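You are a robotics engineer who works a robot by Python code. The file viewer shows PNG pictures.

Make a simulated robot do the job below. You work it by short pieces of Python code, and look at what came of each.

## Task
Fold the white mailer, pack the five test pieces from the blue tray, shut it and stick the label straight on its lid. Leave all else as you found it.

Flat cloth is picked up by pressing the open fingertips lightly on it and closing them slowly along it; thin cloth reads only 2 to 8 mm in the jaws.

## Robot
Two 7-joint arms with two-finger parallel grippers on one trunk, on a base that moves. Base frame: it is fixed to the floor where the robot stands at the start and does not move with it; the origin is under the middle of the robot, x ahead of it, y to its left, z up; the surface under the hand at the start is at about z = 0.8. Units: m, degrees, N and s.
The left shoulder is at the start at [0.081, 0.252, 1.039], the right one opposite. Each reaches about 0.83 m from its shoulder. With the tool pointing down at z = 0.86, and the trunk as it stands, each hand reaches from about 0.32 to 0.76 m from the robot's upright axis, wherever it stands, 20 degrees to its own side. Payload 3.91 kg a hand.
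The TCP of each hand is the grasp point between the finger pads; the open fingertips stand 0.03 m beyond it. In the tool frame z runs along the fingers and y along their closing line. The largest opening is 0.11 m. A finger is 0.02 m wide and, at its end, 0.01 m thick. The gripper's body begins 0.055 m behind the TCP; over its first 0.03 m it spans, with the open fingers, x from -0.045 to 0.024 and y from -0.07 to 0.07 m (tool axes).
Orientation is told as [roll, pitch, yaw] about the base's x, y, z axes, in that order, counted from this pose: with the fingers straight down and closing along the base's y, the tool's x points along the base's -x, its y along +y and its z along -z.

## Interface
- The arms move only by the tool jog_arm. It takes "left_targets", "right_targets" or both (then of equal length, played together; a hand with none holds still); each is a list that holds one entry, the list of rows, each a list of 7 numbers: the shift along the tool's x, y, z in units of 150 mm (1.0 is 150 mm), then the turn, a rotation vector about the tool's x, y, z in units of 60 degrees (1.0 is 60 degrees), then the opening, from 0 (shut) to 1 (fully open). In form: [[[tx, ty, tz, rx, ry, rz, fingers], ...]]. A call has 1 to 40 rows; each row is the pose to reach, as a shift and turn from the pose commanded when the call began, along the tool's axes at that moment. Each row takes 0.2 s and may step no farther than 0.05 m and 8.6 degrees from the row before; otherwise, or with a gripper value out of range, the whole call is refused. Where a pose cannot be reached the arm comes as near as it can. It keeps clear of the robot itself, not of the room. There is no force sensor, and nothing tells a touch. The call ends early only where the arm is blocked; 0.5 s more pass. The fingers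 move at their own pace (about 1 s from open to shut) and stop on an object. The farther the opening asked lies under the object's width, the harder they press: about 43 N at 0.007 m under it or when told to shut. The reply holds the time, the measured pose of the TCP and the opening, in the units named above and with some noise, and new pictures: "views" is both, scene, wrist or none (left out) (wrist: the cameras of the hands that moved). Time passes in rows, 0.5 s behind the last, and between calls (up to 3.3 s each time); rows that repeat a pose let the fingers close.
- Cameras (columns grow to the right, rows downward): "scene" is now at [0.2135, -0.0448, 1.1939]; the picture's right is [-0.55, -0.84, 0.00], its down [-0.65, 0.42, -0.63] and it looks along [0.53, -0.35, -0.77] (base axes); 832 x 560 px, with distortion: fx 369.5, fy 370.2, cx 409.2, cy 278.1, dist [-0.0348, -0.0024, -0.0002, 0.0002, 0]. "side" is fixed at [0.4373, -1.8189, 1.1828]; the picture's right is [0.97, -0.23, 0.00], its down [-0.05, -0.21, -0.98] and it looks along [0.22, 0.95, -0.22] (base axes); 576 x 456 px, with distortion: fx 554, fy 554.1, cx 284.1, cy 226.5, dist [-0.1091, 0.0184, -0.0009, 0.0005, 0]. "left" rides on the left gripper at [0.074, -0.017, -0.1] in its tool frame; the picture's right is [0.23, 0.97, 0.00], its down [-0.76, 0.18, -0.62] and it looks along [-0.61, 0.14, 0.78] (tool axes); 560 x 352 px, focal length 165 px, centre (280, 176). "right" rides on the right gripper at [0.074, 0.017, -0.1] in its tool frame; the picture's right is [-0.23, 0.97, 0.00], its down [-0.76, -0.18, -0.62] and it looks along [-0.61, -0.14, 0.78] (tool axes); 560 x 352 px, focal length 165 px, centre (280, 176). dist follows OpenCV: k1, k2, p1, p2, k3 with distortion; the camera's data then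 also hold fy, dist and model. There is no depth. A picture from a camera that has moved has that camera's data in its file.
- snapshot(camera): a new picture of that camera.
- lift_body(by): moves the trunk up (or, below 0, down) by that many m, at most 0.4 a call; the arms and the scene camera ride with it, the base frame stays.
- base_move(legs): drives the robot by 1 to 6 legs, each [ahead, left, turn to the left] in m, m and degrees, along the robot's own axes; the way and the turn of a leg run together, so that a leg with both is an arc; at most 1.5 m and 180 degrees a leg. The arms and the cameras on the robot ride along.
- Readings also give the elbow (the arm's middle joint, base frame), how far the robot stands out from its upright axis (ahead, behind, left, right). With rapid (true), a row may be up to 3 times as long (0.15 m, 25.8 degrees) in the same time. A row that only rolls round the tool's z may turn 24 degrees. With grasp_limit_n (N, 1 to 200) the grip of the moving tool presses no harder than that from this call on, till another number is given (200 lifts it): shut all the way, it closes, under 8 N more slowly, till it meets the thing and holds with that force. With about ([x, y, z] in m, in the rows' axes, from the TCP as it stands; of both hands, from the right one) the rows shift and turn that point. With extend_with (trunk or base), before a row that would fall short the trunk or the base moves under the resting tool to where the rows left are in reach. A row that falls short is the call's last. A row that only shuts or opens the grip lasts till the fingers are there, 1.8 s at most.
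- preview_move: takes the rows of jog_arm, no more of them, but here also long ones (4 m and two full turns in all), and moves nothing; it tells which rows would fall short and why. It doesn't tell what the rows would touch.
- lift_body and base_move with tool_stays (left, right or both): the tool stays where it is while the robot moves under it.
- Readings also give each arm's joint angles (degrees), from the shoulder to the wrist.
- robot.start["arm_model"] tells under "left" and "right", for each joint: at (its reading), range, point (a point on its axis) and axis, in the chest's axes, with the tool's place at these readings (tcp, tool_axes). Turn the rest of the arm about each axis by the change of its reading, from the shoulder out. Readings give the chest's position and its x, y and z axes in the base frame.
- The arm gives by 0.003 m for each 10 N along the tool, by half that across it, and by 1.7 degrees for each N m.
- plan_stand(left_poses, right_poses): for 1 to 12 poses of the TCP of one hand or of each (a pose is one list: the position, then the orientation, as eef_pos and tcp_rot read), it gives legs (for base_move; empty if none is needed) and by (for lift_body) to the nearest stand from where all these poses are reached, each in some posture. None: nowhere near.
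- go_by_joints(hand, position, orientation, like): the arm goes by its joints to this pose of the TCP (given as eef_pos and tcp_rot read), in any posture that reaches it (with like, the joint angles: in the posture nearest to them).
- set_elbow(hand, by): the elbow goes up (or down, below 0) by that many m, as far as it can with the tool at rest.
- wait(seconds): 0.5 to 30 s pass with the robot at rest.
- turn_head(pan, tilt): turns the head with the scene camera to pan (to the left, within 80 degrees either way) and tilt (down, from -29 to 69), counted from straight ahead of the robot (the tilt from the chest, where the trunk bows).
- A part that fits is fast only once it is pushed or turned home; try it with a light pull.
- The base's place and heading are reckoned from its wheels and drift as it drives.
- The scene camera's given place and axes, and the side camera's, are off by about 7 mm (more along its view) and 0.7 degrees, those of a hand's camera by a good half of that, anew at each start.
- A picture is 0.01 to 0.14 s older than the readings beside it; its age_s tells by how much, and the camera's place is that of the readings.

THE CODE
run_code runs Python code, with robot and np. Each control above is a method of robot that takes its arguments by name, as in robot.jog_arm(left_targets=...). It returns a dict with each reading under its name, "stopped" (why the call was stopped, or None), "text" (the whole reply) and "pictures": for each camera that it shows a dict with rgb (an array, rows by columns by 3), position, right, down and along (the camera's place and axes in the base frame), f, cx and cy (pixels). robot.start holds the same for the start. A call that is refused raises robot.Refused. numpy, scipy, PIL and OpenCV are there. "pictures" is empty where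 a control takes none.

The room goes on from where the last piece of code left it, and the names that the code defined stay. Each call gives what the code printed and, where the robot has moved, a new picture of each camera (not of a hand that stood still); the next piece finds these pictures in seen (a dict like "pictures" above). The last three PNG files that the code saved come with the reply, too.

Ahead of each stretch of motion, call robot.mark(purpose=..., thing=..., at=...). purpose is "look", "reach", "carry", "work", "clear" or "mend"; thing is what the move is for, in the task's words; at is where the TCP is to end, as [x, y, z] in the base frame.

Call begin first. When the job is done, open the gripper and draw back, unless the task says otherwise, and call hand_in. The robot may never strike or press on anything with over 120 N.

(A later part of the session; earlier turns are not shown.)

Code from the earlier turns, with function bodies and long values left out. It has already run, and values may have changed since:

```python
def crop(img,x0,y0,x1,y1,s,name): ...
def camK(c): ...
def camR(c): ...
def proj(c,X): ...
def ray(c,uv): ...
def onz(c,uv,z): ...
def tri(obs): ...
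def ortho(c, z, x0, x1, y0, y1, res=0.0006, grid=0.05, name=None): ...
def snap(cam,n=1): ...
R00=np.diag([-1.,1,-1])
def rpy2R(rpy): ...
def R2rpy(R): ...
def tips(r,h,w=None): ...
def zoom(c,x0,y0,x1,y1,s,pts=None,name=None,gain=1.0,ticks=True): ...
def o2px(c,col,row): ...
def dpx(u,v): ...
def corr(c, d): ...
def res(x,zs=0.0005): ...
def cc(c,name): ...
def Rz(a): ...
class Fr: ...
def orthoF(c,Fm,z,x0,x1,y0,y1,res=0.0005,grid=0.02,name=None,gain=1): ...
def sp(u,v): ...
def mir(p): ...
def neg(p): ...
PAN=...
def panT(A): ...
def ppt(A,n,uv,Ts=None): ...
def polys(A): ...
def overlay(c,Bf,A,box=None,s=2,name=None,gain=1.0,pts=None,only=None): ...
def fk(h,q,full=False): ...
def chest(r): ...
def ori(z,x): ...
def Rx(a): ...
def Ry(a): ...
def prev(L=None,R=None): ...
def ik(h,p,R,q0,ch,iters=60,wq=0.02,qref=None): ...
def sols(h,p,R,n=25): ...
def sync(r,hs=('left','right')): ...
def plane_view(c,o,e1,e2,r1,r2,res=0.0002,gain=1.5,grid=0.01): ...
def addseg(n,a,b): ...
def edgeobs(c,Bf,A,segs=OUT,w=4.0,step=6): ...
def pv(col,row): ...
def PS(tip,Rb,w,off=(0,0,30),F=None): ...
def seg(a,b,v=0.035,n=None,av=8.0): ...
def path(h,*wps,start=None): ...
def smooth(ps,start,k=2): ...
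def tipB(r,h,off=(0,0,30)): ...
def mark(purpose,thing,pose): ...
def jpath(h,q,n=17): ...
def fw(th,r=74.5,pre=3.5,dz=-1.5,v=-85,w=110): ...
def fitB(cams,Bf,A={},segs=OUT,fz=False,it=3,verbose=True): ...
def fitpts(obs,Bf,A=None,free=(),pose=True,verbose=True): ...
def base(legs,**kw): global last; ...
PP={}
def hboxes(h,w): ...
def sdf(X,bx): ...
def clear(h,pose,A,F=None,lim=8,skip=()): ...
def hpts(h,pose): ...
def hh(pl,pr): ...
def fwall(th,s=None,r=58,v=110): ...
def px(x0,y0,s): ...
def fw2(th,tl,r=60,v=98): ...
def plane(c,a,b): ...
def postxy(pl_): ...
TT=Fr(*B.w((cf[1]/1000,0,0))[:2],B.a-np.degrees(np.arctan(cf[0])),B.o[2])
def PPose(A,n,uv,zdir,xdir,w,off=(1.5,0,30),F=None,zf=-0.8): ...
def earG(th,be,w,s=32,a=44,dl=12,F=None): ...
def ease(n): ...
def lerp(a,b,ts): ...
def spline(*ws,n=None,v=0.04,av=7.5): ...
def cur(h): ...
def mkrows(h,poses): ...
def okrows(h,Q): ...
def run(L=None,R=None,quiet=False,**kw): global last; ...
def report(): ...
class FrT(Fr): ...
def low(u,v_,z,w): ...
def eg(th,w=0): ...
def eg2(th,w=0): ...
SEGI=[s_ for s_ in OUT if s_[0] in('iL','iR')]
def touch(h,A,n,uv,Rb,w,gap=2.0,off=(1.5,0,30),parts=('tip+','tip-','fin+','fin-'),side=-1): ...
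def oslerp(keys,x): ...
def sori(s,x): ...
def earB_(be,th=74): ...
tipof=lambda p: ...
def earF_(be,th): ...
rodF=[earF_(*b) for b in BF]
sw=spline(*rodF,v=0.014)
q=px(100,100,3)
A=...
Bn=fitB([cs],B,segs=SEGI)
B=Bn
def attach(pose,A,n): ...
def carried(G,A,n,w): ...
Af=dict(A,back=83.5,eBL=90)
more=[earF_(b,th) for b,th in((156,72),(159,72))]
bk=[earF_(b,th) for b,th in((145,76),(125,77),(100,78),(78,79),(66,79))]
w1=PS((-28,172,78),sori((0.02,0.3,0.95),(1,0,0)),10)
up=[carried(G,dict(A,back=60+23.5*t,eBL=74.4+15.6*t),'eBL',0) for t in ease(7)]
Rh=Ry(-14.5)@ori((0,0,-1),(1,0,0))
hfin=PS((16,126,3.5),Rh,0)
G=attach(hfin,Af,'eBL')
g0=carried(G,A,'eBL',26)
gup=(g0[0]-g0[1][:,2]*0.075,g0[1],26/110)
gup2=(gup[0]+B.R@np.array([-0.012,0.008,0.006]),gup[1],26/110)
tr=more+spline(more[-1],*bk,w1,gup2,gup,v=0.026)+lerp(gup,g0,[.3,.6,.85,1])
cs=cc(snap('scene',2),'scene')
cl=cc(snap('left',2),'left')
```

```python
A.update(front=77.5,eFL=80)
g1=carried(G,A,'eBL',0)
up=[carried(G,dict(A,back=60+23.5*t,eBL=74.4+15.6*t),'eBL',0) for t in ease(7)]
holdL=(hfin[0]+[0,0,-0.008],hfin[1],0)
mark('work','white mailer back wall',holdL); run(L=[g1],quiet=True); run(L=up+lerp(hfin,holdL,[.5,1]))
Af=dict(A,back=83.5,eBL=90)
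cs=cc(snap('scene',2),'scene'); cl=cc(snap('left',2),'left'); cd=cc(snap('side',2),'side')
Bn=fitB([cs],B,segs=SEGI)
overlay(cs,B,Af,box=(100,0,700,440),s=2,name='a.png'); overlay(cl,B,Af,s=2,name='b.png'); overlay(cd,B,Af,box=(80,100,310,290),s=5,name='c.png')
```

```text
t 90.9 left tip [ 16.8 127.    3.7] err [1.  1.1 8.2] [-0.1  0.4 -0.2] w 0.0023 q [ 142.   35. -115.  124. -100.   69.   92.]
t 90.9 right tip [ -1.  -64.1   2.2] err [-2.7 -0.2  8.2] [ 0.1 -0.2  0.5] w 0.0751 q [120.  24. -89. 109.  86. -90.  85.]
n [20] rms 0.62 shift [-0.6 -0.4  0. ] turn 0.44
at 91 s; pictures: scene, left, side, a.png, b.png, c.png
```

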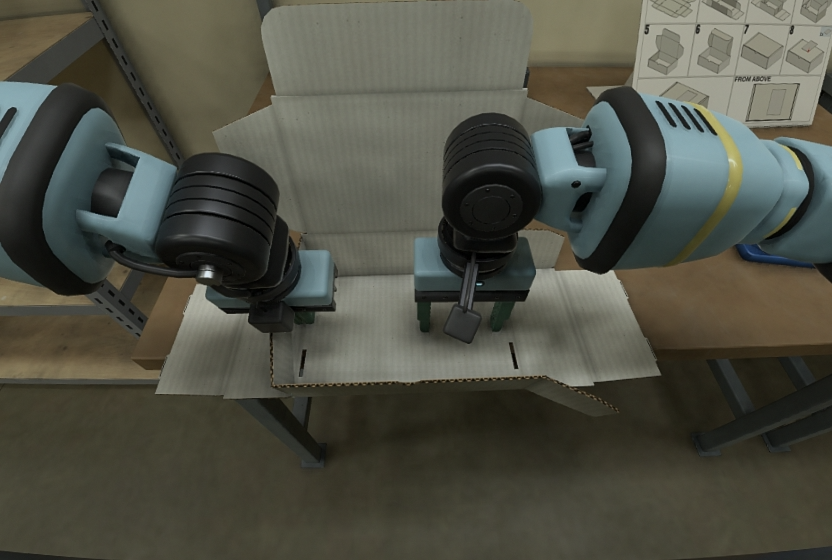

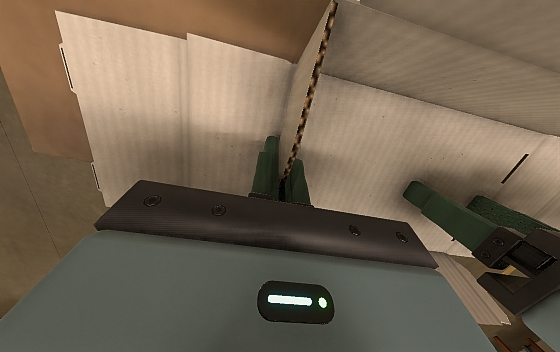

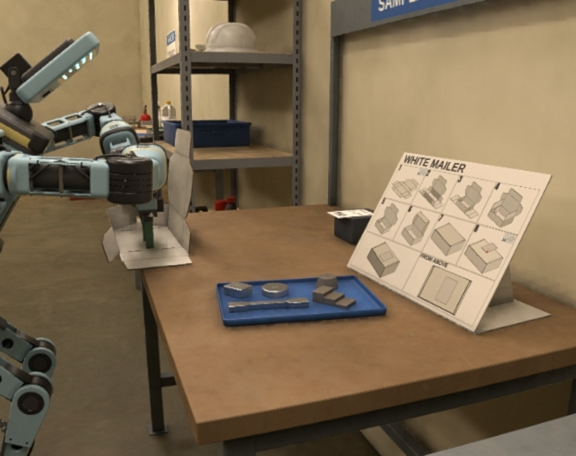

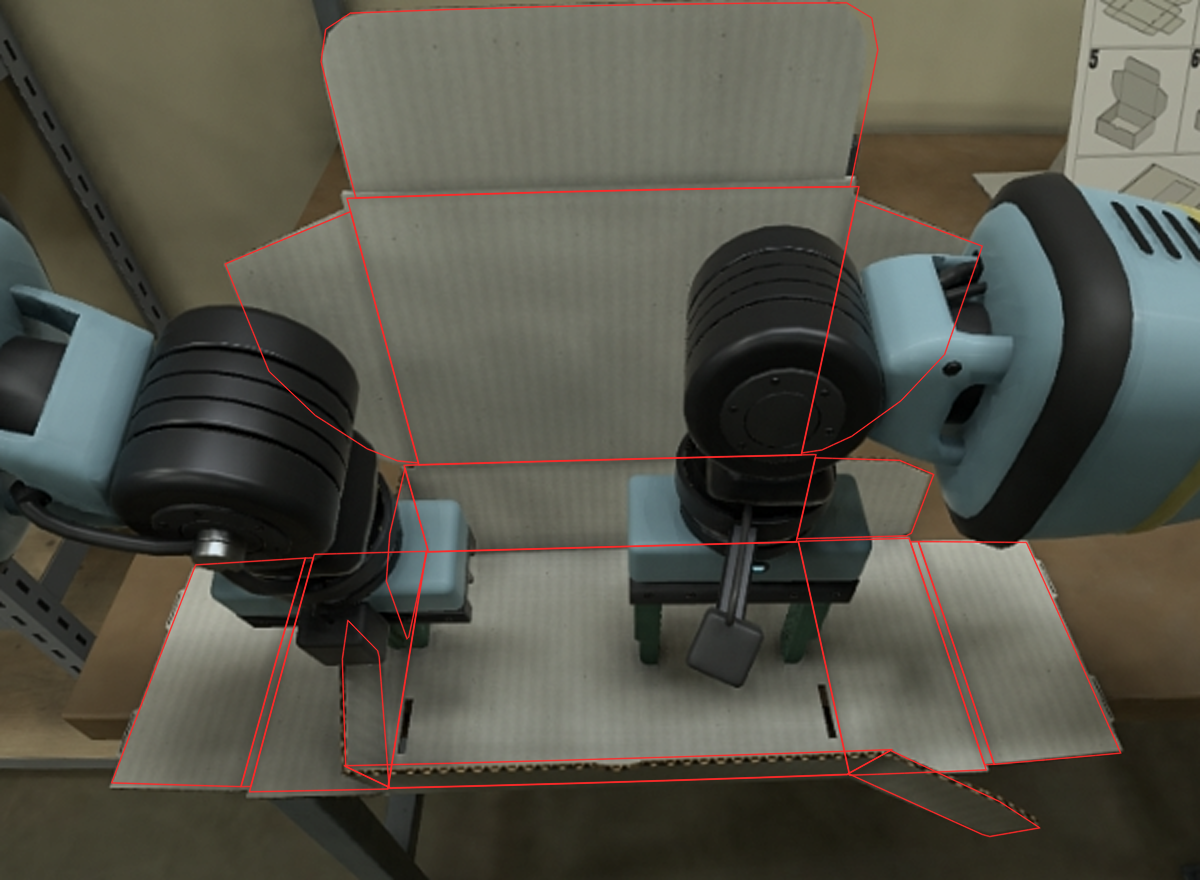

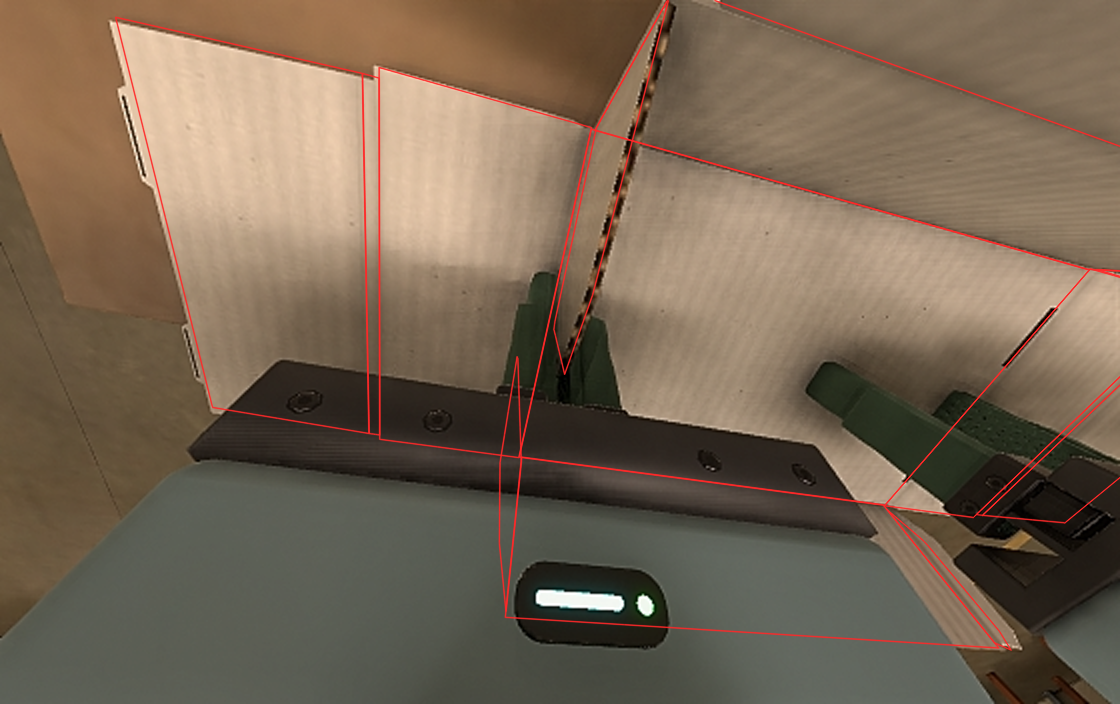

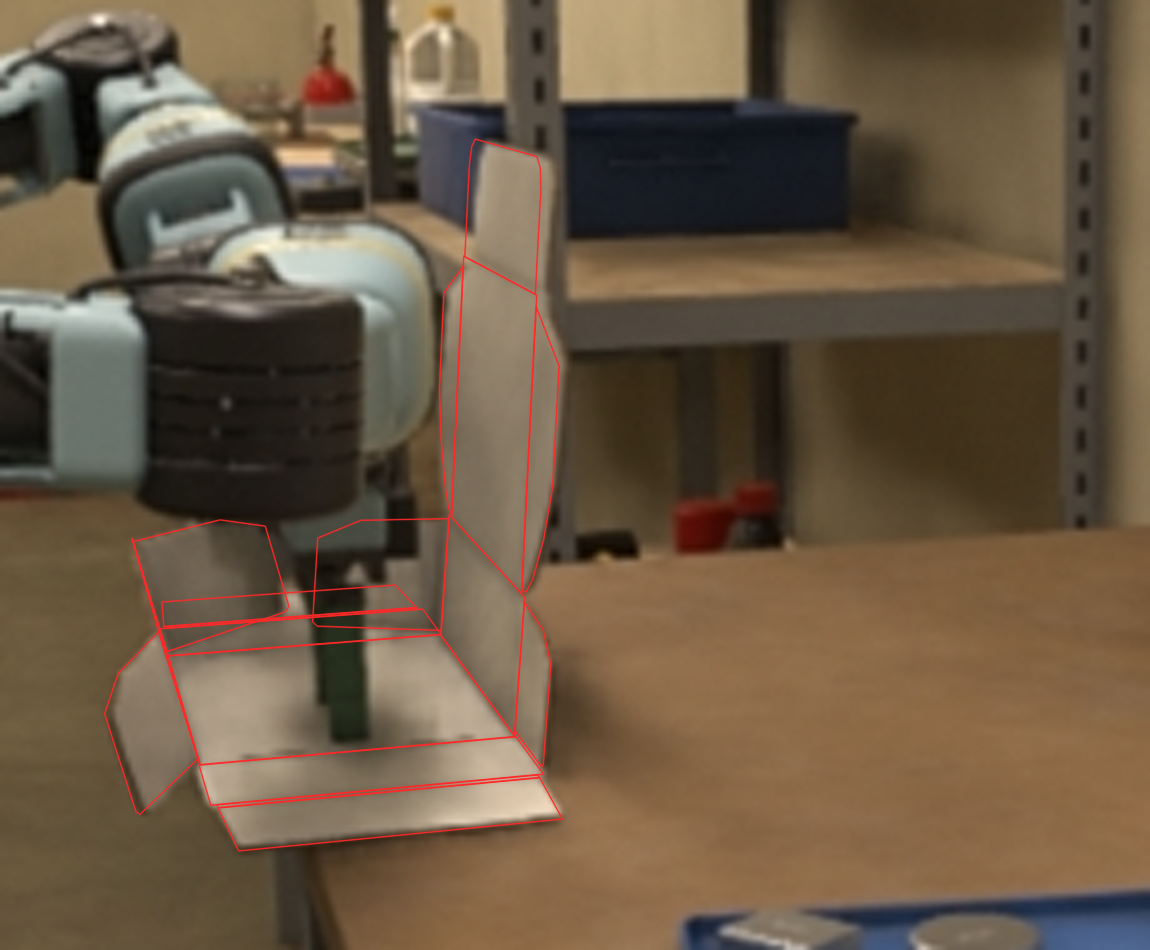

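```python
B=Bn; A=dict(Af,back=83)
XB=(-1,0,0)
KBR=[(0,sori((0.14,-0.8,0.58),XB)),(45,sori((-0.05,-0.68,0.73),XB)),(90,sori((-0.2,-0.4,0.89),XB)),(160,sori((-0.28,-0.15,0.94),XB))]
def earBR(be,th=83): return touch('right',{'back':th,'eBR':be},'eBR',(81.5+30,-125-57),oslerp(KBR,be),0)
BES=[0,8,18,30,43,56,70,84,98,112,125,137,147,155]
rod=[earBR(b) for b in BES]
for b,p in zip(BES,rod): print(b,tipof(p).round(),clear('right',p,dict(A,eBR=b),lim=12),hh(cur('left'),p))
t0=tipof(rod[0])
w0=PS((0,-66,22),R00,70); w1=PS((10,-170,42),sori((0,-0.35,0.93),XB),30); w2=PS((72,-226,40),sori((0.1,-0.7,0.7),XB),0); w3=PS((t0[0]+10,-214,34),KBR[0][1],0); w4=PS((t0[0]+8,t0[1]-8,t0[2]+3),KBR[0][1],0)
tr=spline(cur('right'),w0,w1,w2,w3,w4,rod[0],v=0.03)
print(len(tr),[clear('right',p,A,lim=7) for p in tr])
sw=spline(*rod,v=0.013); print(len(sw),prev(R=tr+sw))
```

```text
0 [  99. -182.   28.] {'eBR/tip+': 2.1, 'eBR/fin+': 3.6, 'eBR/tip-': 3.3, 'eBR/fin-': 5.6} 255.9
8 [  92. -183.   29.] {'eBR/tip+': 2.0, 'eBR/fin+': 5.1, 'eBR/tip-': 4.1, 'eBR/fin-': 8.1} 254.6
18 [  82. -183.   30.] {'eBR/tip+': 2.1, 'eBR/fin+': 6.1, 'eBR/tip-': 4.7, 'eBR/fin-': 10.6} 251.6
30 [  70. -181.   32.] {'eBR/tip+': 2.0, 'eBR/fin+': 8.1, 'eBR/tip-': 5.7} 246.9
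43 [  57. -176.   33.] {'eBR/tip+': 2.1, 'eBR/fin+': 8.2, 'eBR/tip-': 5.5} 238.4
56 [  47. -168.   35.] {'eBR/tip+': 2.1, 'eBR/fin+': 9.4, 'eBR/tip-': 7.8} 229.3
70 [  38. -158.   36.] {'eBR/tip+': 2.0, 'eBR/fin+': 10.5, 'eBR/tip-': 10.3} 214.4
84 [  32. -143.   37.] {'eBR/tip+': 2.0, 'eBR/fin+': 9.4, 'eBR/tip-': 10.5} 188.9
98 [  29. -128.   37.] {'eBR/tip+': 2.1, 'eBR/fin+': 9.3, 'eBR/tip-': 10.4} 166.3
112 [  29. -116.   37.] {'eBR/tip+': 2.1, 'eBR/fin+': 9.9, 'eBR/tip-': 10.0} 148.9
125 [  33. -103.   37.] {'eBR/tip+': 2.1, 'eBR/fin+': 9.5, 'eBR/tip-': 7.9} 131.4
137 [ 38. -93.  36.] {'eBR/tip+': 2.0, 'eBR/fin+': 10.8, 'eBR/tip-': 8.0} 117.4
147 [ 45. -84.  35.] {'eBR/tip+': 2.1, 'eBR/fin+': 10.3, 'eBR/tip-': 5.6} 105.2
155 [ 51. -79.  35.] {'eBR/tip+': 2.0, 'eBR/fin+': 11.0, 'eBR/tip-': 4.7} 97.2
12 [{}, {}, {}, {}, {}, {}, {}, {}, {}, {}, {}, {'eBR/tip+': 2.1, 'eBR/fin+': 3.6, 'eBR/tip-': 3.3, 'eBR/fin-': 5.6}]
14 every row is in reach
at 91 s; pictures: scene, side
```

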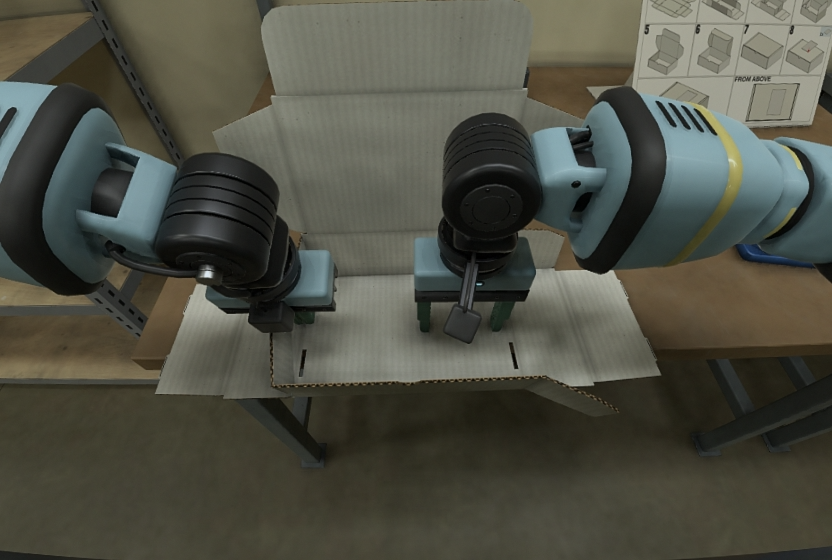

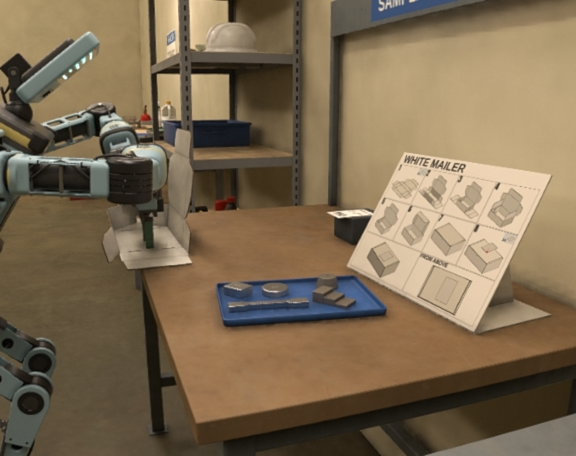

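```python
mark('reach','white mailer right back ear',rod[0]); run(R=tr,quiet=True)
mark('work','white mailer right back ear',rod[-1]); run(R=sw[:5])
cs=cc(snap('scene',2),'scene'); Bn=fitB([cs],B,segs=SEGI)
overlay(cs,B,dict(A,eBR=55),box=(100,100,760,440),s=2,name='a.png')
```

```text
t 95.7 left tip [ 17.4 126.9   3.7] err [-0.   0.7  8.2] [-0.1  0.3 -0.5] w 0.0023 q [ 142.   34. -116.  124. -101.   69.   92.]
t 95.7 right tip [  47.1 -168.4   34.2] err [-1.   0.5 -0.3] [-0.3 -0.1 -0.3] w 0.0 q [106.  58. -75. 111. 104. -61.  46.]
n [23] rms 0.87 shift [-2.1 -1.1  0. ] turn -0.81
at 96 s; pictures: scene, right, side, a.png
```

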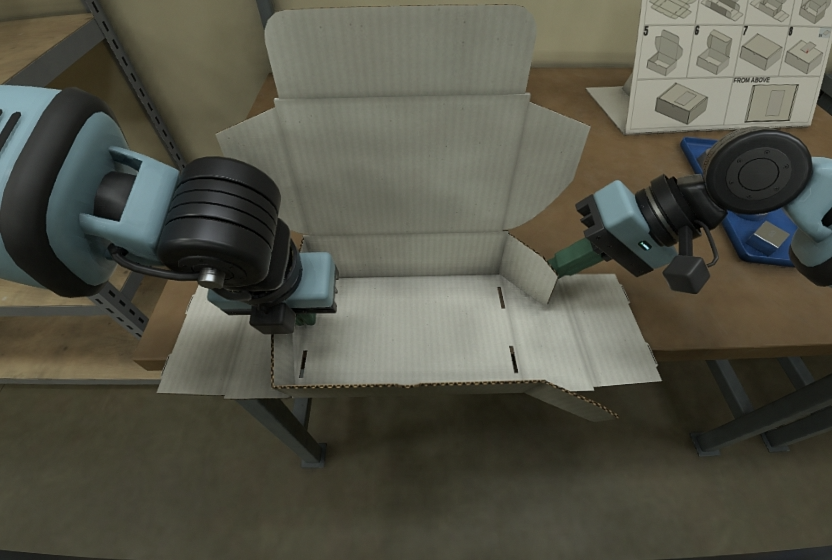

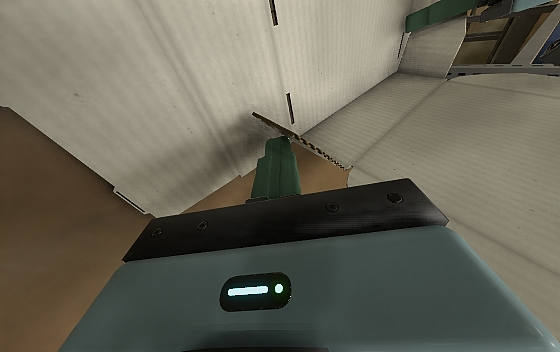

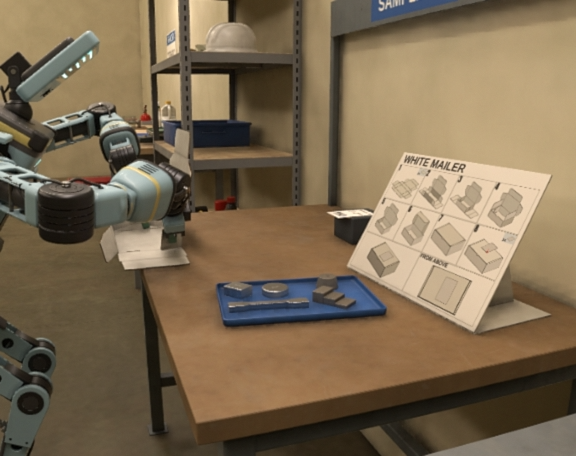

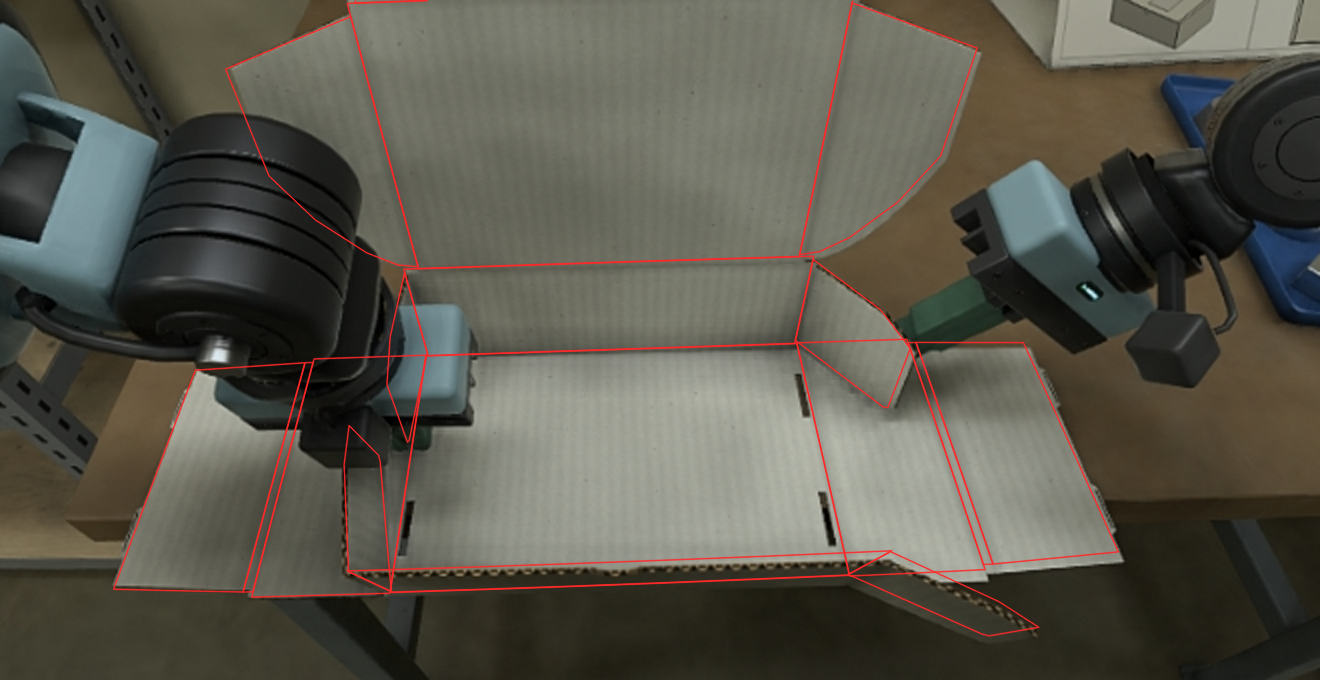

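```python
B=Bn
rod=[earBR(b) for b in BES[6:]+[158]]
sw=spline(cur('right'),*rod,v=0.013)
run(R=sw)
cs=cc(snap('scene',2),'scene'); cr=cc(snap('right',2),'right'); Bn=fitB([cs],B,segs=SEGI)
overlay(cs,Bn,dict(A,eBR=155),box=(100,100,760,440),s=2,name='a.png'); overlay(cr,Bn,dict(A,eBR=155),s=2,name='b.png')
B=Bn; A['eBR']=77
KFR=[(-30,sori((0.08,-0.85,0.52),XB)),(15,sori((0,-0.7,0.72),XB)),(90,sori((-0.03,-0.3,0.95),XB)),(160,sori((0,-0.1,1),XB))]
def earFR(be,th): return touch('right',{'front':th,'eFR':be},'eFR',(-81.5-np.interp(be,[-30,30],[30,26]),-125-np.interp(be,[-30,10],[68,55])),oslerp(KFR,be),0)
BF=[(-29,78),(-15,81),(0,83),(15,83),(30,83),(45,82),(60,81),(75,80),(90,78),(105,77),(120,76),(133,75),(143,75),(151,75),(158,75)]
rodF=[earFR(*b) for b in BF]; t0=tipof(rodF[0])
bk=[earBR(b) for b in(140,120,100,80,66)]
w1=PS((0,-198,45),sori((-0.1,-0.55,0.83),XB),0); w2=PS((-85,-226,42),sori((0,-0.78,0.62),XB),0); w3=PS((t0[0]-7,-214,36),KFR[0][1],0); w4=PS((t0[0]-9,t0[1]-10,t0[2]+4),KFR[0][1],0)
tr=spline(cur('right'),*bk,w1,w2,w3,w4,rodF[0],v=0.028)
print(len(tr),[clear('right',p,A,lim=7,skip=('eBR',)) for p in tr])
sw=spline(*rodF,v=0.014); print(len(sw),[clear('right',p,A,lim=7,skip=('eFR',)) for p in sw]); t1=prev(R=tr+sw); print(t1)
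```

```text
t 98.1 left tip [ 17.5 128.4   3.7] err [-0.1  0.8  8.2] [-0.2  0.4 -0.1] w 0.0023 q [ 141.   34. -116.  124. -101.   69.   92.]
t 98.1 right tip [ 55.1 -76.5  32.6] err [ 1.5  0.6 -1.7] [ 0.  -0.1 -0.2] w 0.0 q [119.  33. -86. 116.  73. -82.  84.]
n [28] rms 0.75 shift [ 0.7 -0.3  0. ] turn 0.34
14 [{}, {}, {}, {}, {}, {}, {}, {}, {}, {}, {}, {}, {}, {'eFR/fin+': 3.9}]
16 [{}, {}, {}, {}, {}, {}, {}, {}, {}, {}, {}, {}, {}, {}, {}, {}]
every row is in reach
at 98 s; pictures: scene, right, side, a.png, b.png
```

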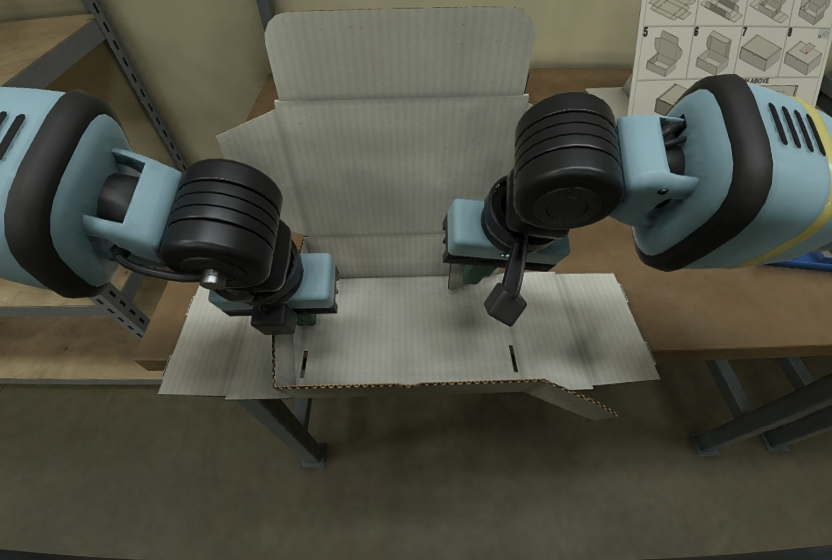

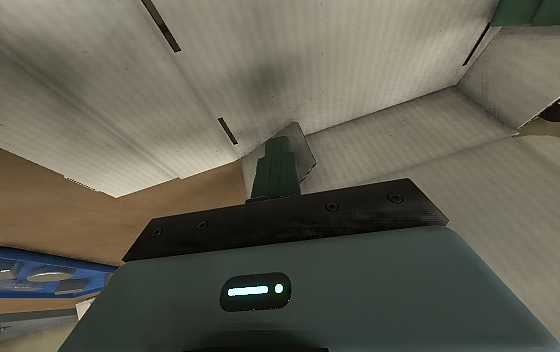

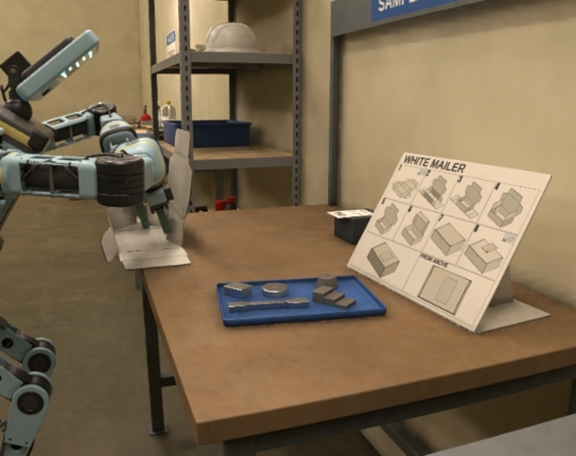

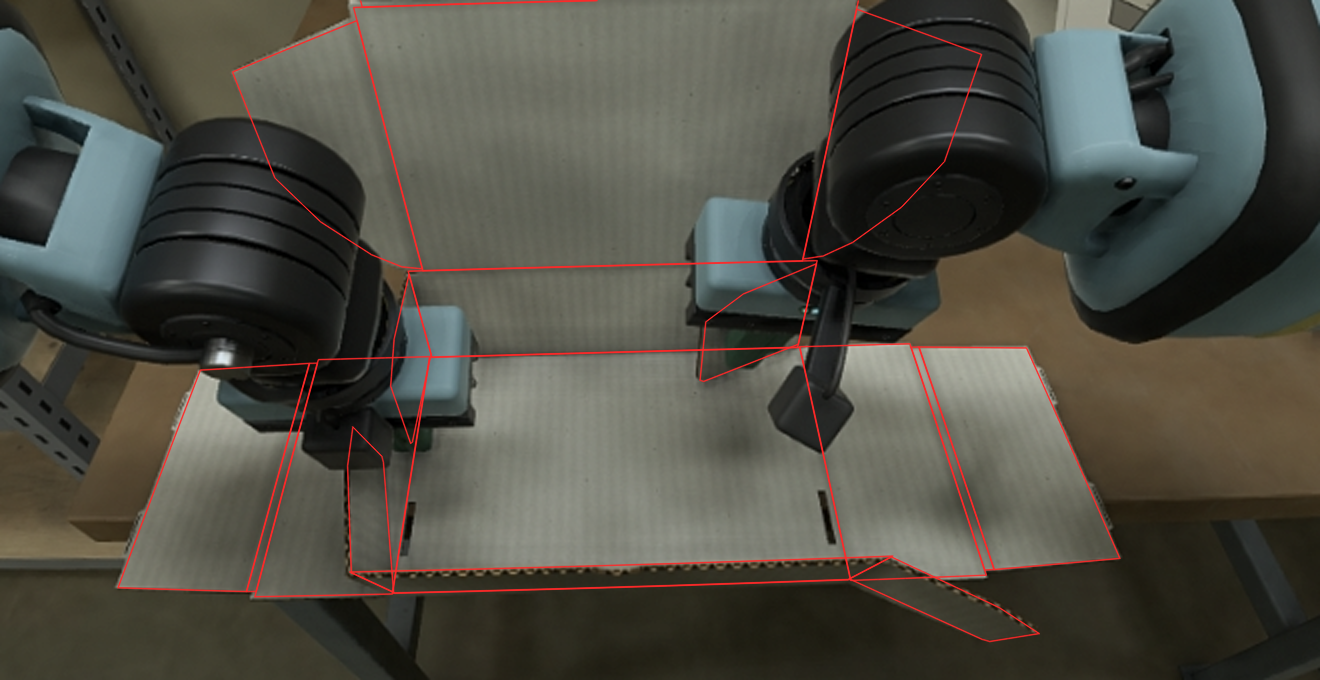

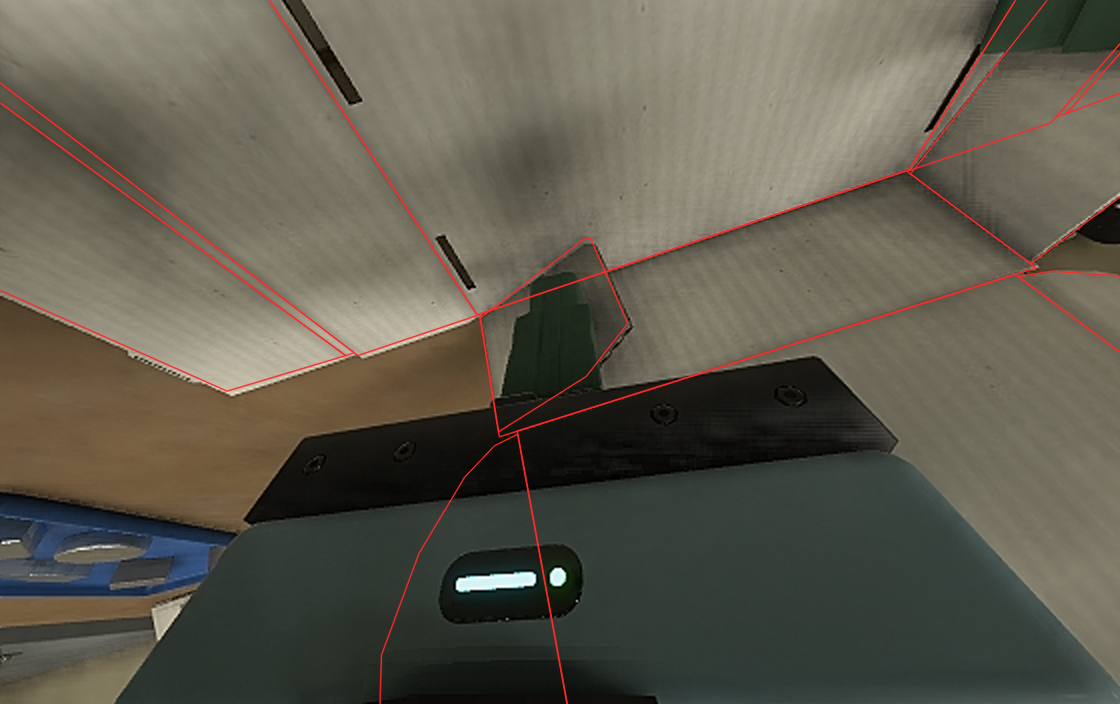

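```python
mark('reach','white mailer right front ear',rodF[0]); run(R=tr,quiet=True)
mark('work','white mailer right front ear',rodF[-1]); run(R=sw)
cs=cc(snap('scene',2),'scene'); cr=cc(snap('right',2),'right'); Bn=fitB([cs],B,segs=SEGI)
overlay(cs,Bn,dict(A,eFR=157,front=76),box=(100,100,760,440),s=2,name='a.png'); overlay(cr,Bn,dict(A,eFR=157,front=76),s=2,name='b.png')
```

```text
t 105.0 left tip [ 17.6 128.5   3.7] err [-0.2  0.7  8.2] [-0.2  0.3  0.1] w 0.0023 q [ 141.   34. -116.  124. -101.   69.   93.]
t 105.0 right tip [-55.3 -76.7  33.9] err [0.1 2.1 0.4] [-0.  0. -0.] w 0.0 q [121.  32. -86. 124.  90. -87.  91.]
n [17] rms 0.92 shift [3.7 0.1 0. ] turn 1.28
at 105 s; pictures: scene, right, side, a.png, b.png
```

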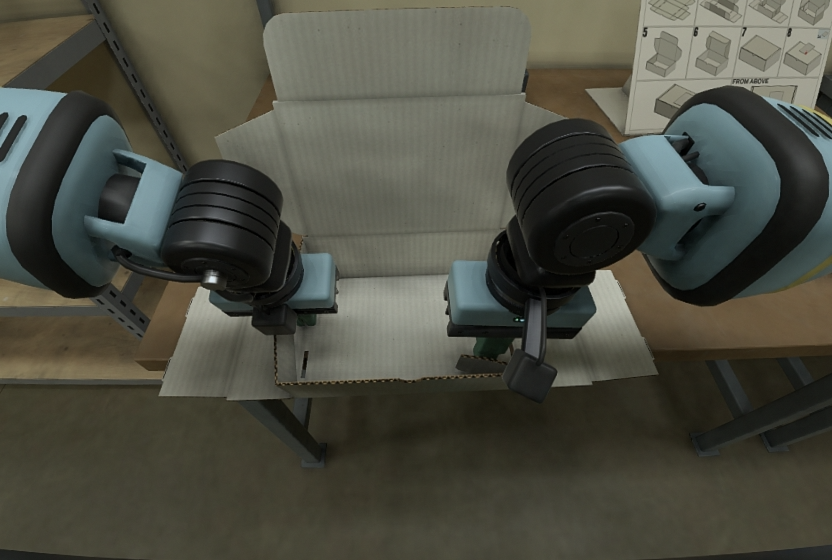

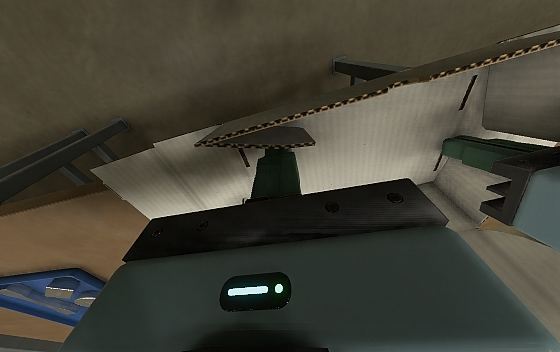

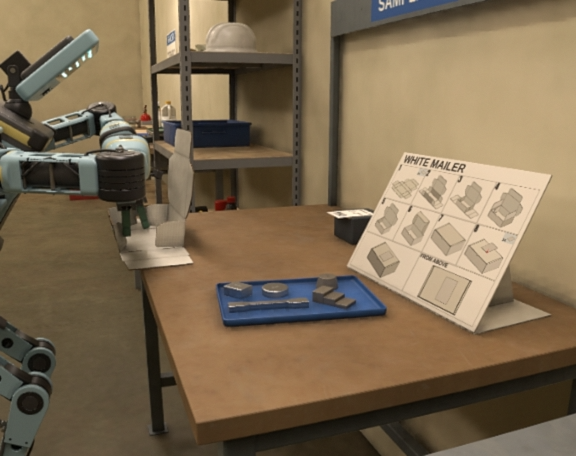

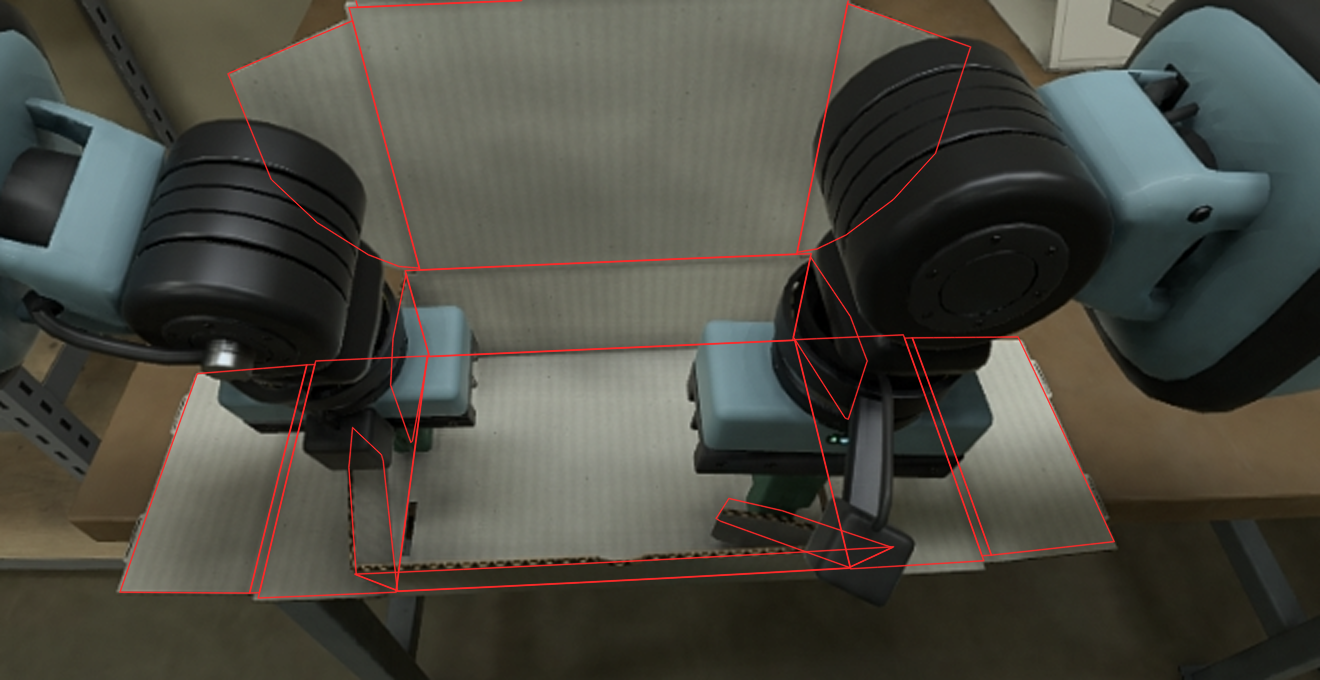

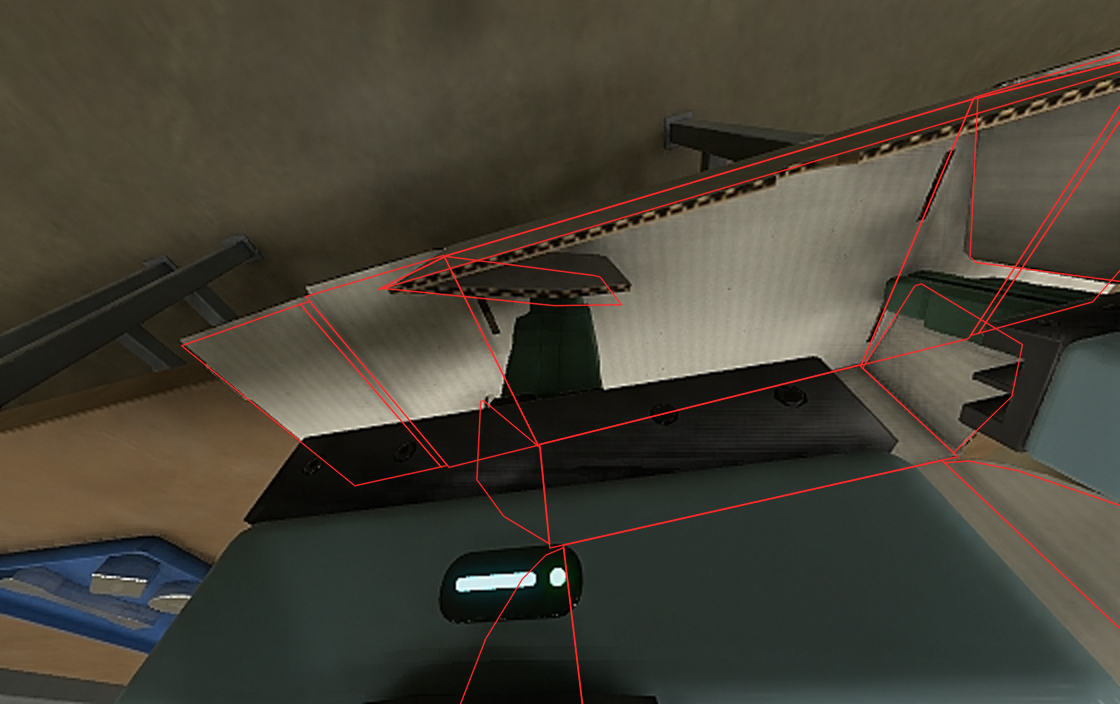

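```python
B=Bn; A.update(front=78,eFR=82,eBR=78)
print('table edge',[(B.l(TT.w((0,v_,0)))*1000).round(1) for v_ in(-0.3,-0.2,0.2,0.3)])
def side(sd,d,z,u,gam,w,ref='i',lean=0,xdir=None):
    """sd=+1 left,-1 right; tool pitched gam below level, pointing inwards; ref: i = back tip corner of the upper/inner finger, ip = its pad edge, o = pad edge of the lower/outer finger, c = middle"""
    g=np.radians(gam); xdir=xdir or ((1,0,0) if sd>0 else XB)
    Rb=Rz(-sd*-lean)@ori((0,-sd*np.cos(g),-np.sin(g)),xdir) if lean else ori((0,-sd*np.cos(g),-np.sin(g)),xdir)
    up_=np.sign(Rb[:,1]@np.array([0,-sd*np.sin(g),np.cos(g)]))
    y={'i':up_*(w/2+10),'ip':up_*w/2,'o':-up_*w/2,'c':0}[ref]
    return PS((u,sd*d,z),Rb,w,off=(1.5,y,30))
def clear(h,pose,A,F=None,lim=8,skip=()):
    F=F or B; p,R,o=pose; Ts=panT(A); out={}; hb=hboxes(h,o*110)
    for n in PAN:
        if n in skip: continue
        X=((F.w(ppt(A,n,PP[n],Ts))-p)@R)*1000
        for k,bx in hb.items():
            d=sdf(X,bx).min()
            if d<lim: out[n+'/'+k]=round(float(d),1)
    for k,bx in hb.items():
        g=np.stack(np.meshgrid(*[np.linspace(a,b,5) for a,b in bx]),-1).reshape(-1,3)
        C=TT.l(g/1000@R.T+p)*1000; d=sdf(C,np.array([[0,750],[-960,325],[-40,-1.6]])).min()
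        if d<lim: out['table/'+k]=round(float(d),1)
    return out
sd=-1
s0=side(sd,268,-21,-73,50,0,lean=12); s1=side(sd,292,-4,-75,50,0,lean=12); s2=side(sd,300,22,-72,50,0,lean=10)
print(s0[1][:,2]@B.R,clear('right',s0,A,lim=14),clear('right',s1,A,lim=14))
bk=[earFR(b,th) for b,th in((145,77),(125,78),(100,78),(78,78),(66,78))]
w1=PS((-52,-215,42),sori((-0.05,-0.55,0.83),XB),0); w2=PS((-66,-280,34),sori((-0.1,-0.62,0.78),XB),0)
tr=spline(cur('right'),*bk,w1,w2,s2,s1,v=0.028)+lerp(s1,s0,[.5,1])
print(len(tr),[clear('right',p,A,lim=6,skip=('eFR',)) for p in tr]); print(prev(R=tr))
```

```text
table edge [array([ -50.3, -292.2,   -0. ]), array([ -46.9, -192.3,   -0. ]), array([-33.2, 207.5,  -0. ]), array([-29.8, 307.4,  -0. ])]
[ 0.1336  0.6287 -0.766 ] {'iR/tip+': 1.8, 'iR/fin+': 2.1, 'iR/tip-': 11.8, 'iR/fin-': 12.0, 'table/tip+': 13.6} {'iR/tip+': 9.5}
13 [{}, {}, {}, {}, {}, {}, {}, {}, {}, {}, {}, {'iR/tip+': 5.5}, {'iR/tip+': 1.8, 'iR/fin+': 2.1}]
every row is in reach
at 105 s; pictures: scene, side
```

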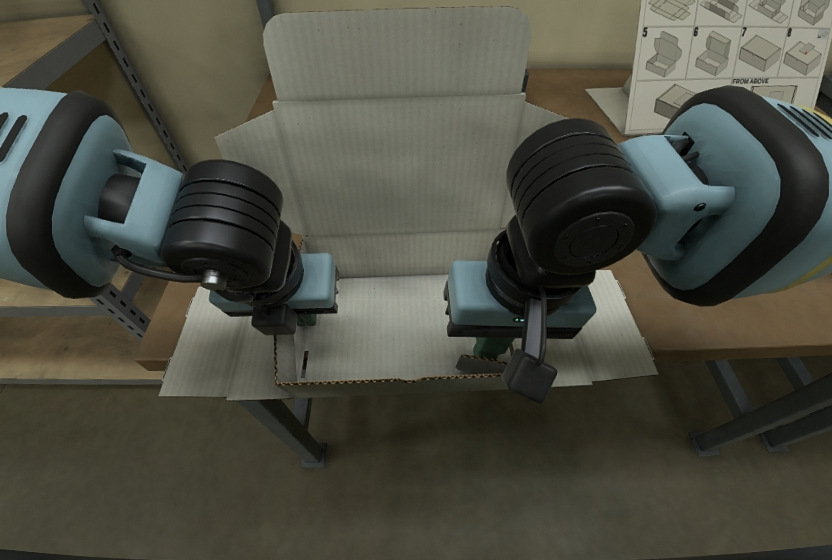

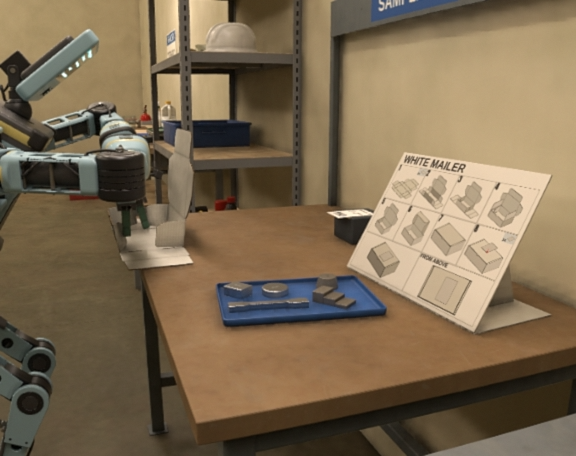

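```python
import inspect
print(PAN)
for p in tr: print(np.round(tipof(p),1), p[2] if len(p)>2 else '')
```

```text
{'base': (None, None, None, [(-81.5, -126.5), (81.5, -126.5), (81.5, 126.5), (-81.5, 126.5)]), 'front': ('base', (-81.5, 0), (0, 1), [(-81.5, -125), (-156, -125), (-156, 125), (-81.5, 125)]), 'back': ('base', (81.5, 0), (0, -1), [(81.5, -125), (156.5, -125), (156.5, 125), (81.5, 125)]), 'lid': ('back', (156.5, 0), (0, -1), [(156.5, -116), (314, -116), (314, 116), (156.5, 116)]), 'tuck': ('lid', (314, 0), (0, -1), [(314, -112), (368, -112), (379, -107), (384, -96), (384, 96), (379, 107), (368, 112), (314, 112)]), 'eFL': ('front', (0, 125), (1, 0), [(-84.5, 125), (-84.5, 200), (-87, 203), (-138.5, 203), (-150.5, 178), (-154, 125)]), 'eFR': ('front', (0, -125), (-1, 0), [(-84.5, -125), (-84.5, -200), (-87, -203), (-138.5, -203), (-150.5, -178), (-154, -125)]), 'eBL': ('back', (0, 125), (1, 0), [(84.5, 125), (84.5, 200), (87, 203), (138.5, 203), (150.5, 178), (154, 125)]), 'eBR': ('back', (0, -125), (-1, 0), [(84.5, -125), (84.5, -200), (87, -203), (138.5, -203), (150.5, -178), (154, -125)]), 'wL': ('lid', (0, 116), (1, 0), [(158, 116), (160, 128), (170, 144), (195, 167), (225, 183), (285.5, 183), (308, 116)]), 'wR': ('lid', (0, -116), (-1, 0), [(158, -116), (160, -128), (170, -144), (195, -167), (225, -183), (285.5, -183), (308, -116)]), 'oL': ('base', (0, 126.5), (1, 0), [(-82, 126.5), (82, 126.5), (82, 203), (-82, 203)]), 'sL': ('oL', (0, 203), (1, 0), [(-79, 203), (79, 203), (79, 208.5), (-79, 208.5)]), 'iL': ('sL', (0, 208.5), (1, 0), [(-79, 208.5), (79, 208.5), (75.7, 283), (-75.7, 283)]), 'oR': ('base', (0, -126.5), (-1, 0), [(-82, -126.5), (82, -126.5), (82, -203), (-82, -203)]), 'sR': ('oR', (0, -203), (-1, 0), [(-79, -203), (79, -203), (79, -208.5), (-79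, -208.5)]), 'iR': ('sR', (0, -208.5), (-1, 0), [(-79, -208.5), (79, -208.5), (75.7, -283), (-75.7, -283)])}
[-39.5 -92.8  35.6] 0.0
[ -30.5 -116.5   36.9] 0.0
[ -33.  -140.9   36.8] 0.0
[ -41.7 -160.3   34.9] 0.0
[ -47.  -185.    38.6] 0.0
[ -51.3 -211.    41.8] 0.0
[ -56.4 -237.1   41.3] 0.0
[ -62.1 -262.7   37.8] 0.0
[ -67.6 -288.1   31.4] 0.0
[ -71.9 -307.8   15.2] 0.0
[ -75.1 -299.8  -10.4] 0.0
[ -74.1 -287.8  -18.9] 0.0
[ -73.1 -275.8  -27.4] 0.0
at 105 s; pictures: none, as the robot has not moved
```

```python
cs=snap('scene',2); 
overlay(cs,B,A,s=2,name='a.png')
from PIL import Image
cr=snap('right',2); Image.fromarray(cr['rgb']).resize((1120,704)).save('b.png')
c2=snap('side',2); Image.fromarray(c2['rgb']).resize((1152,912)).save('c.png')
```

```text
at 105 s; pictures: a.png, b.png, c.png
```

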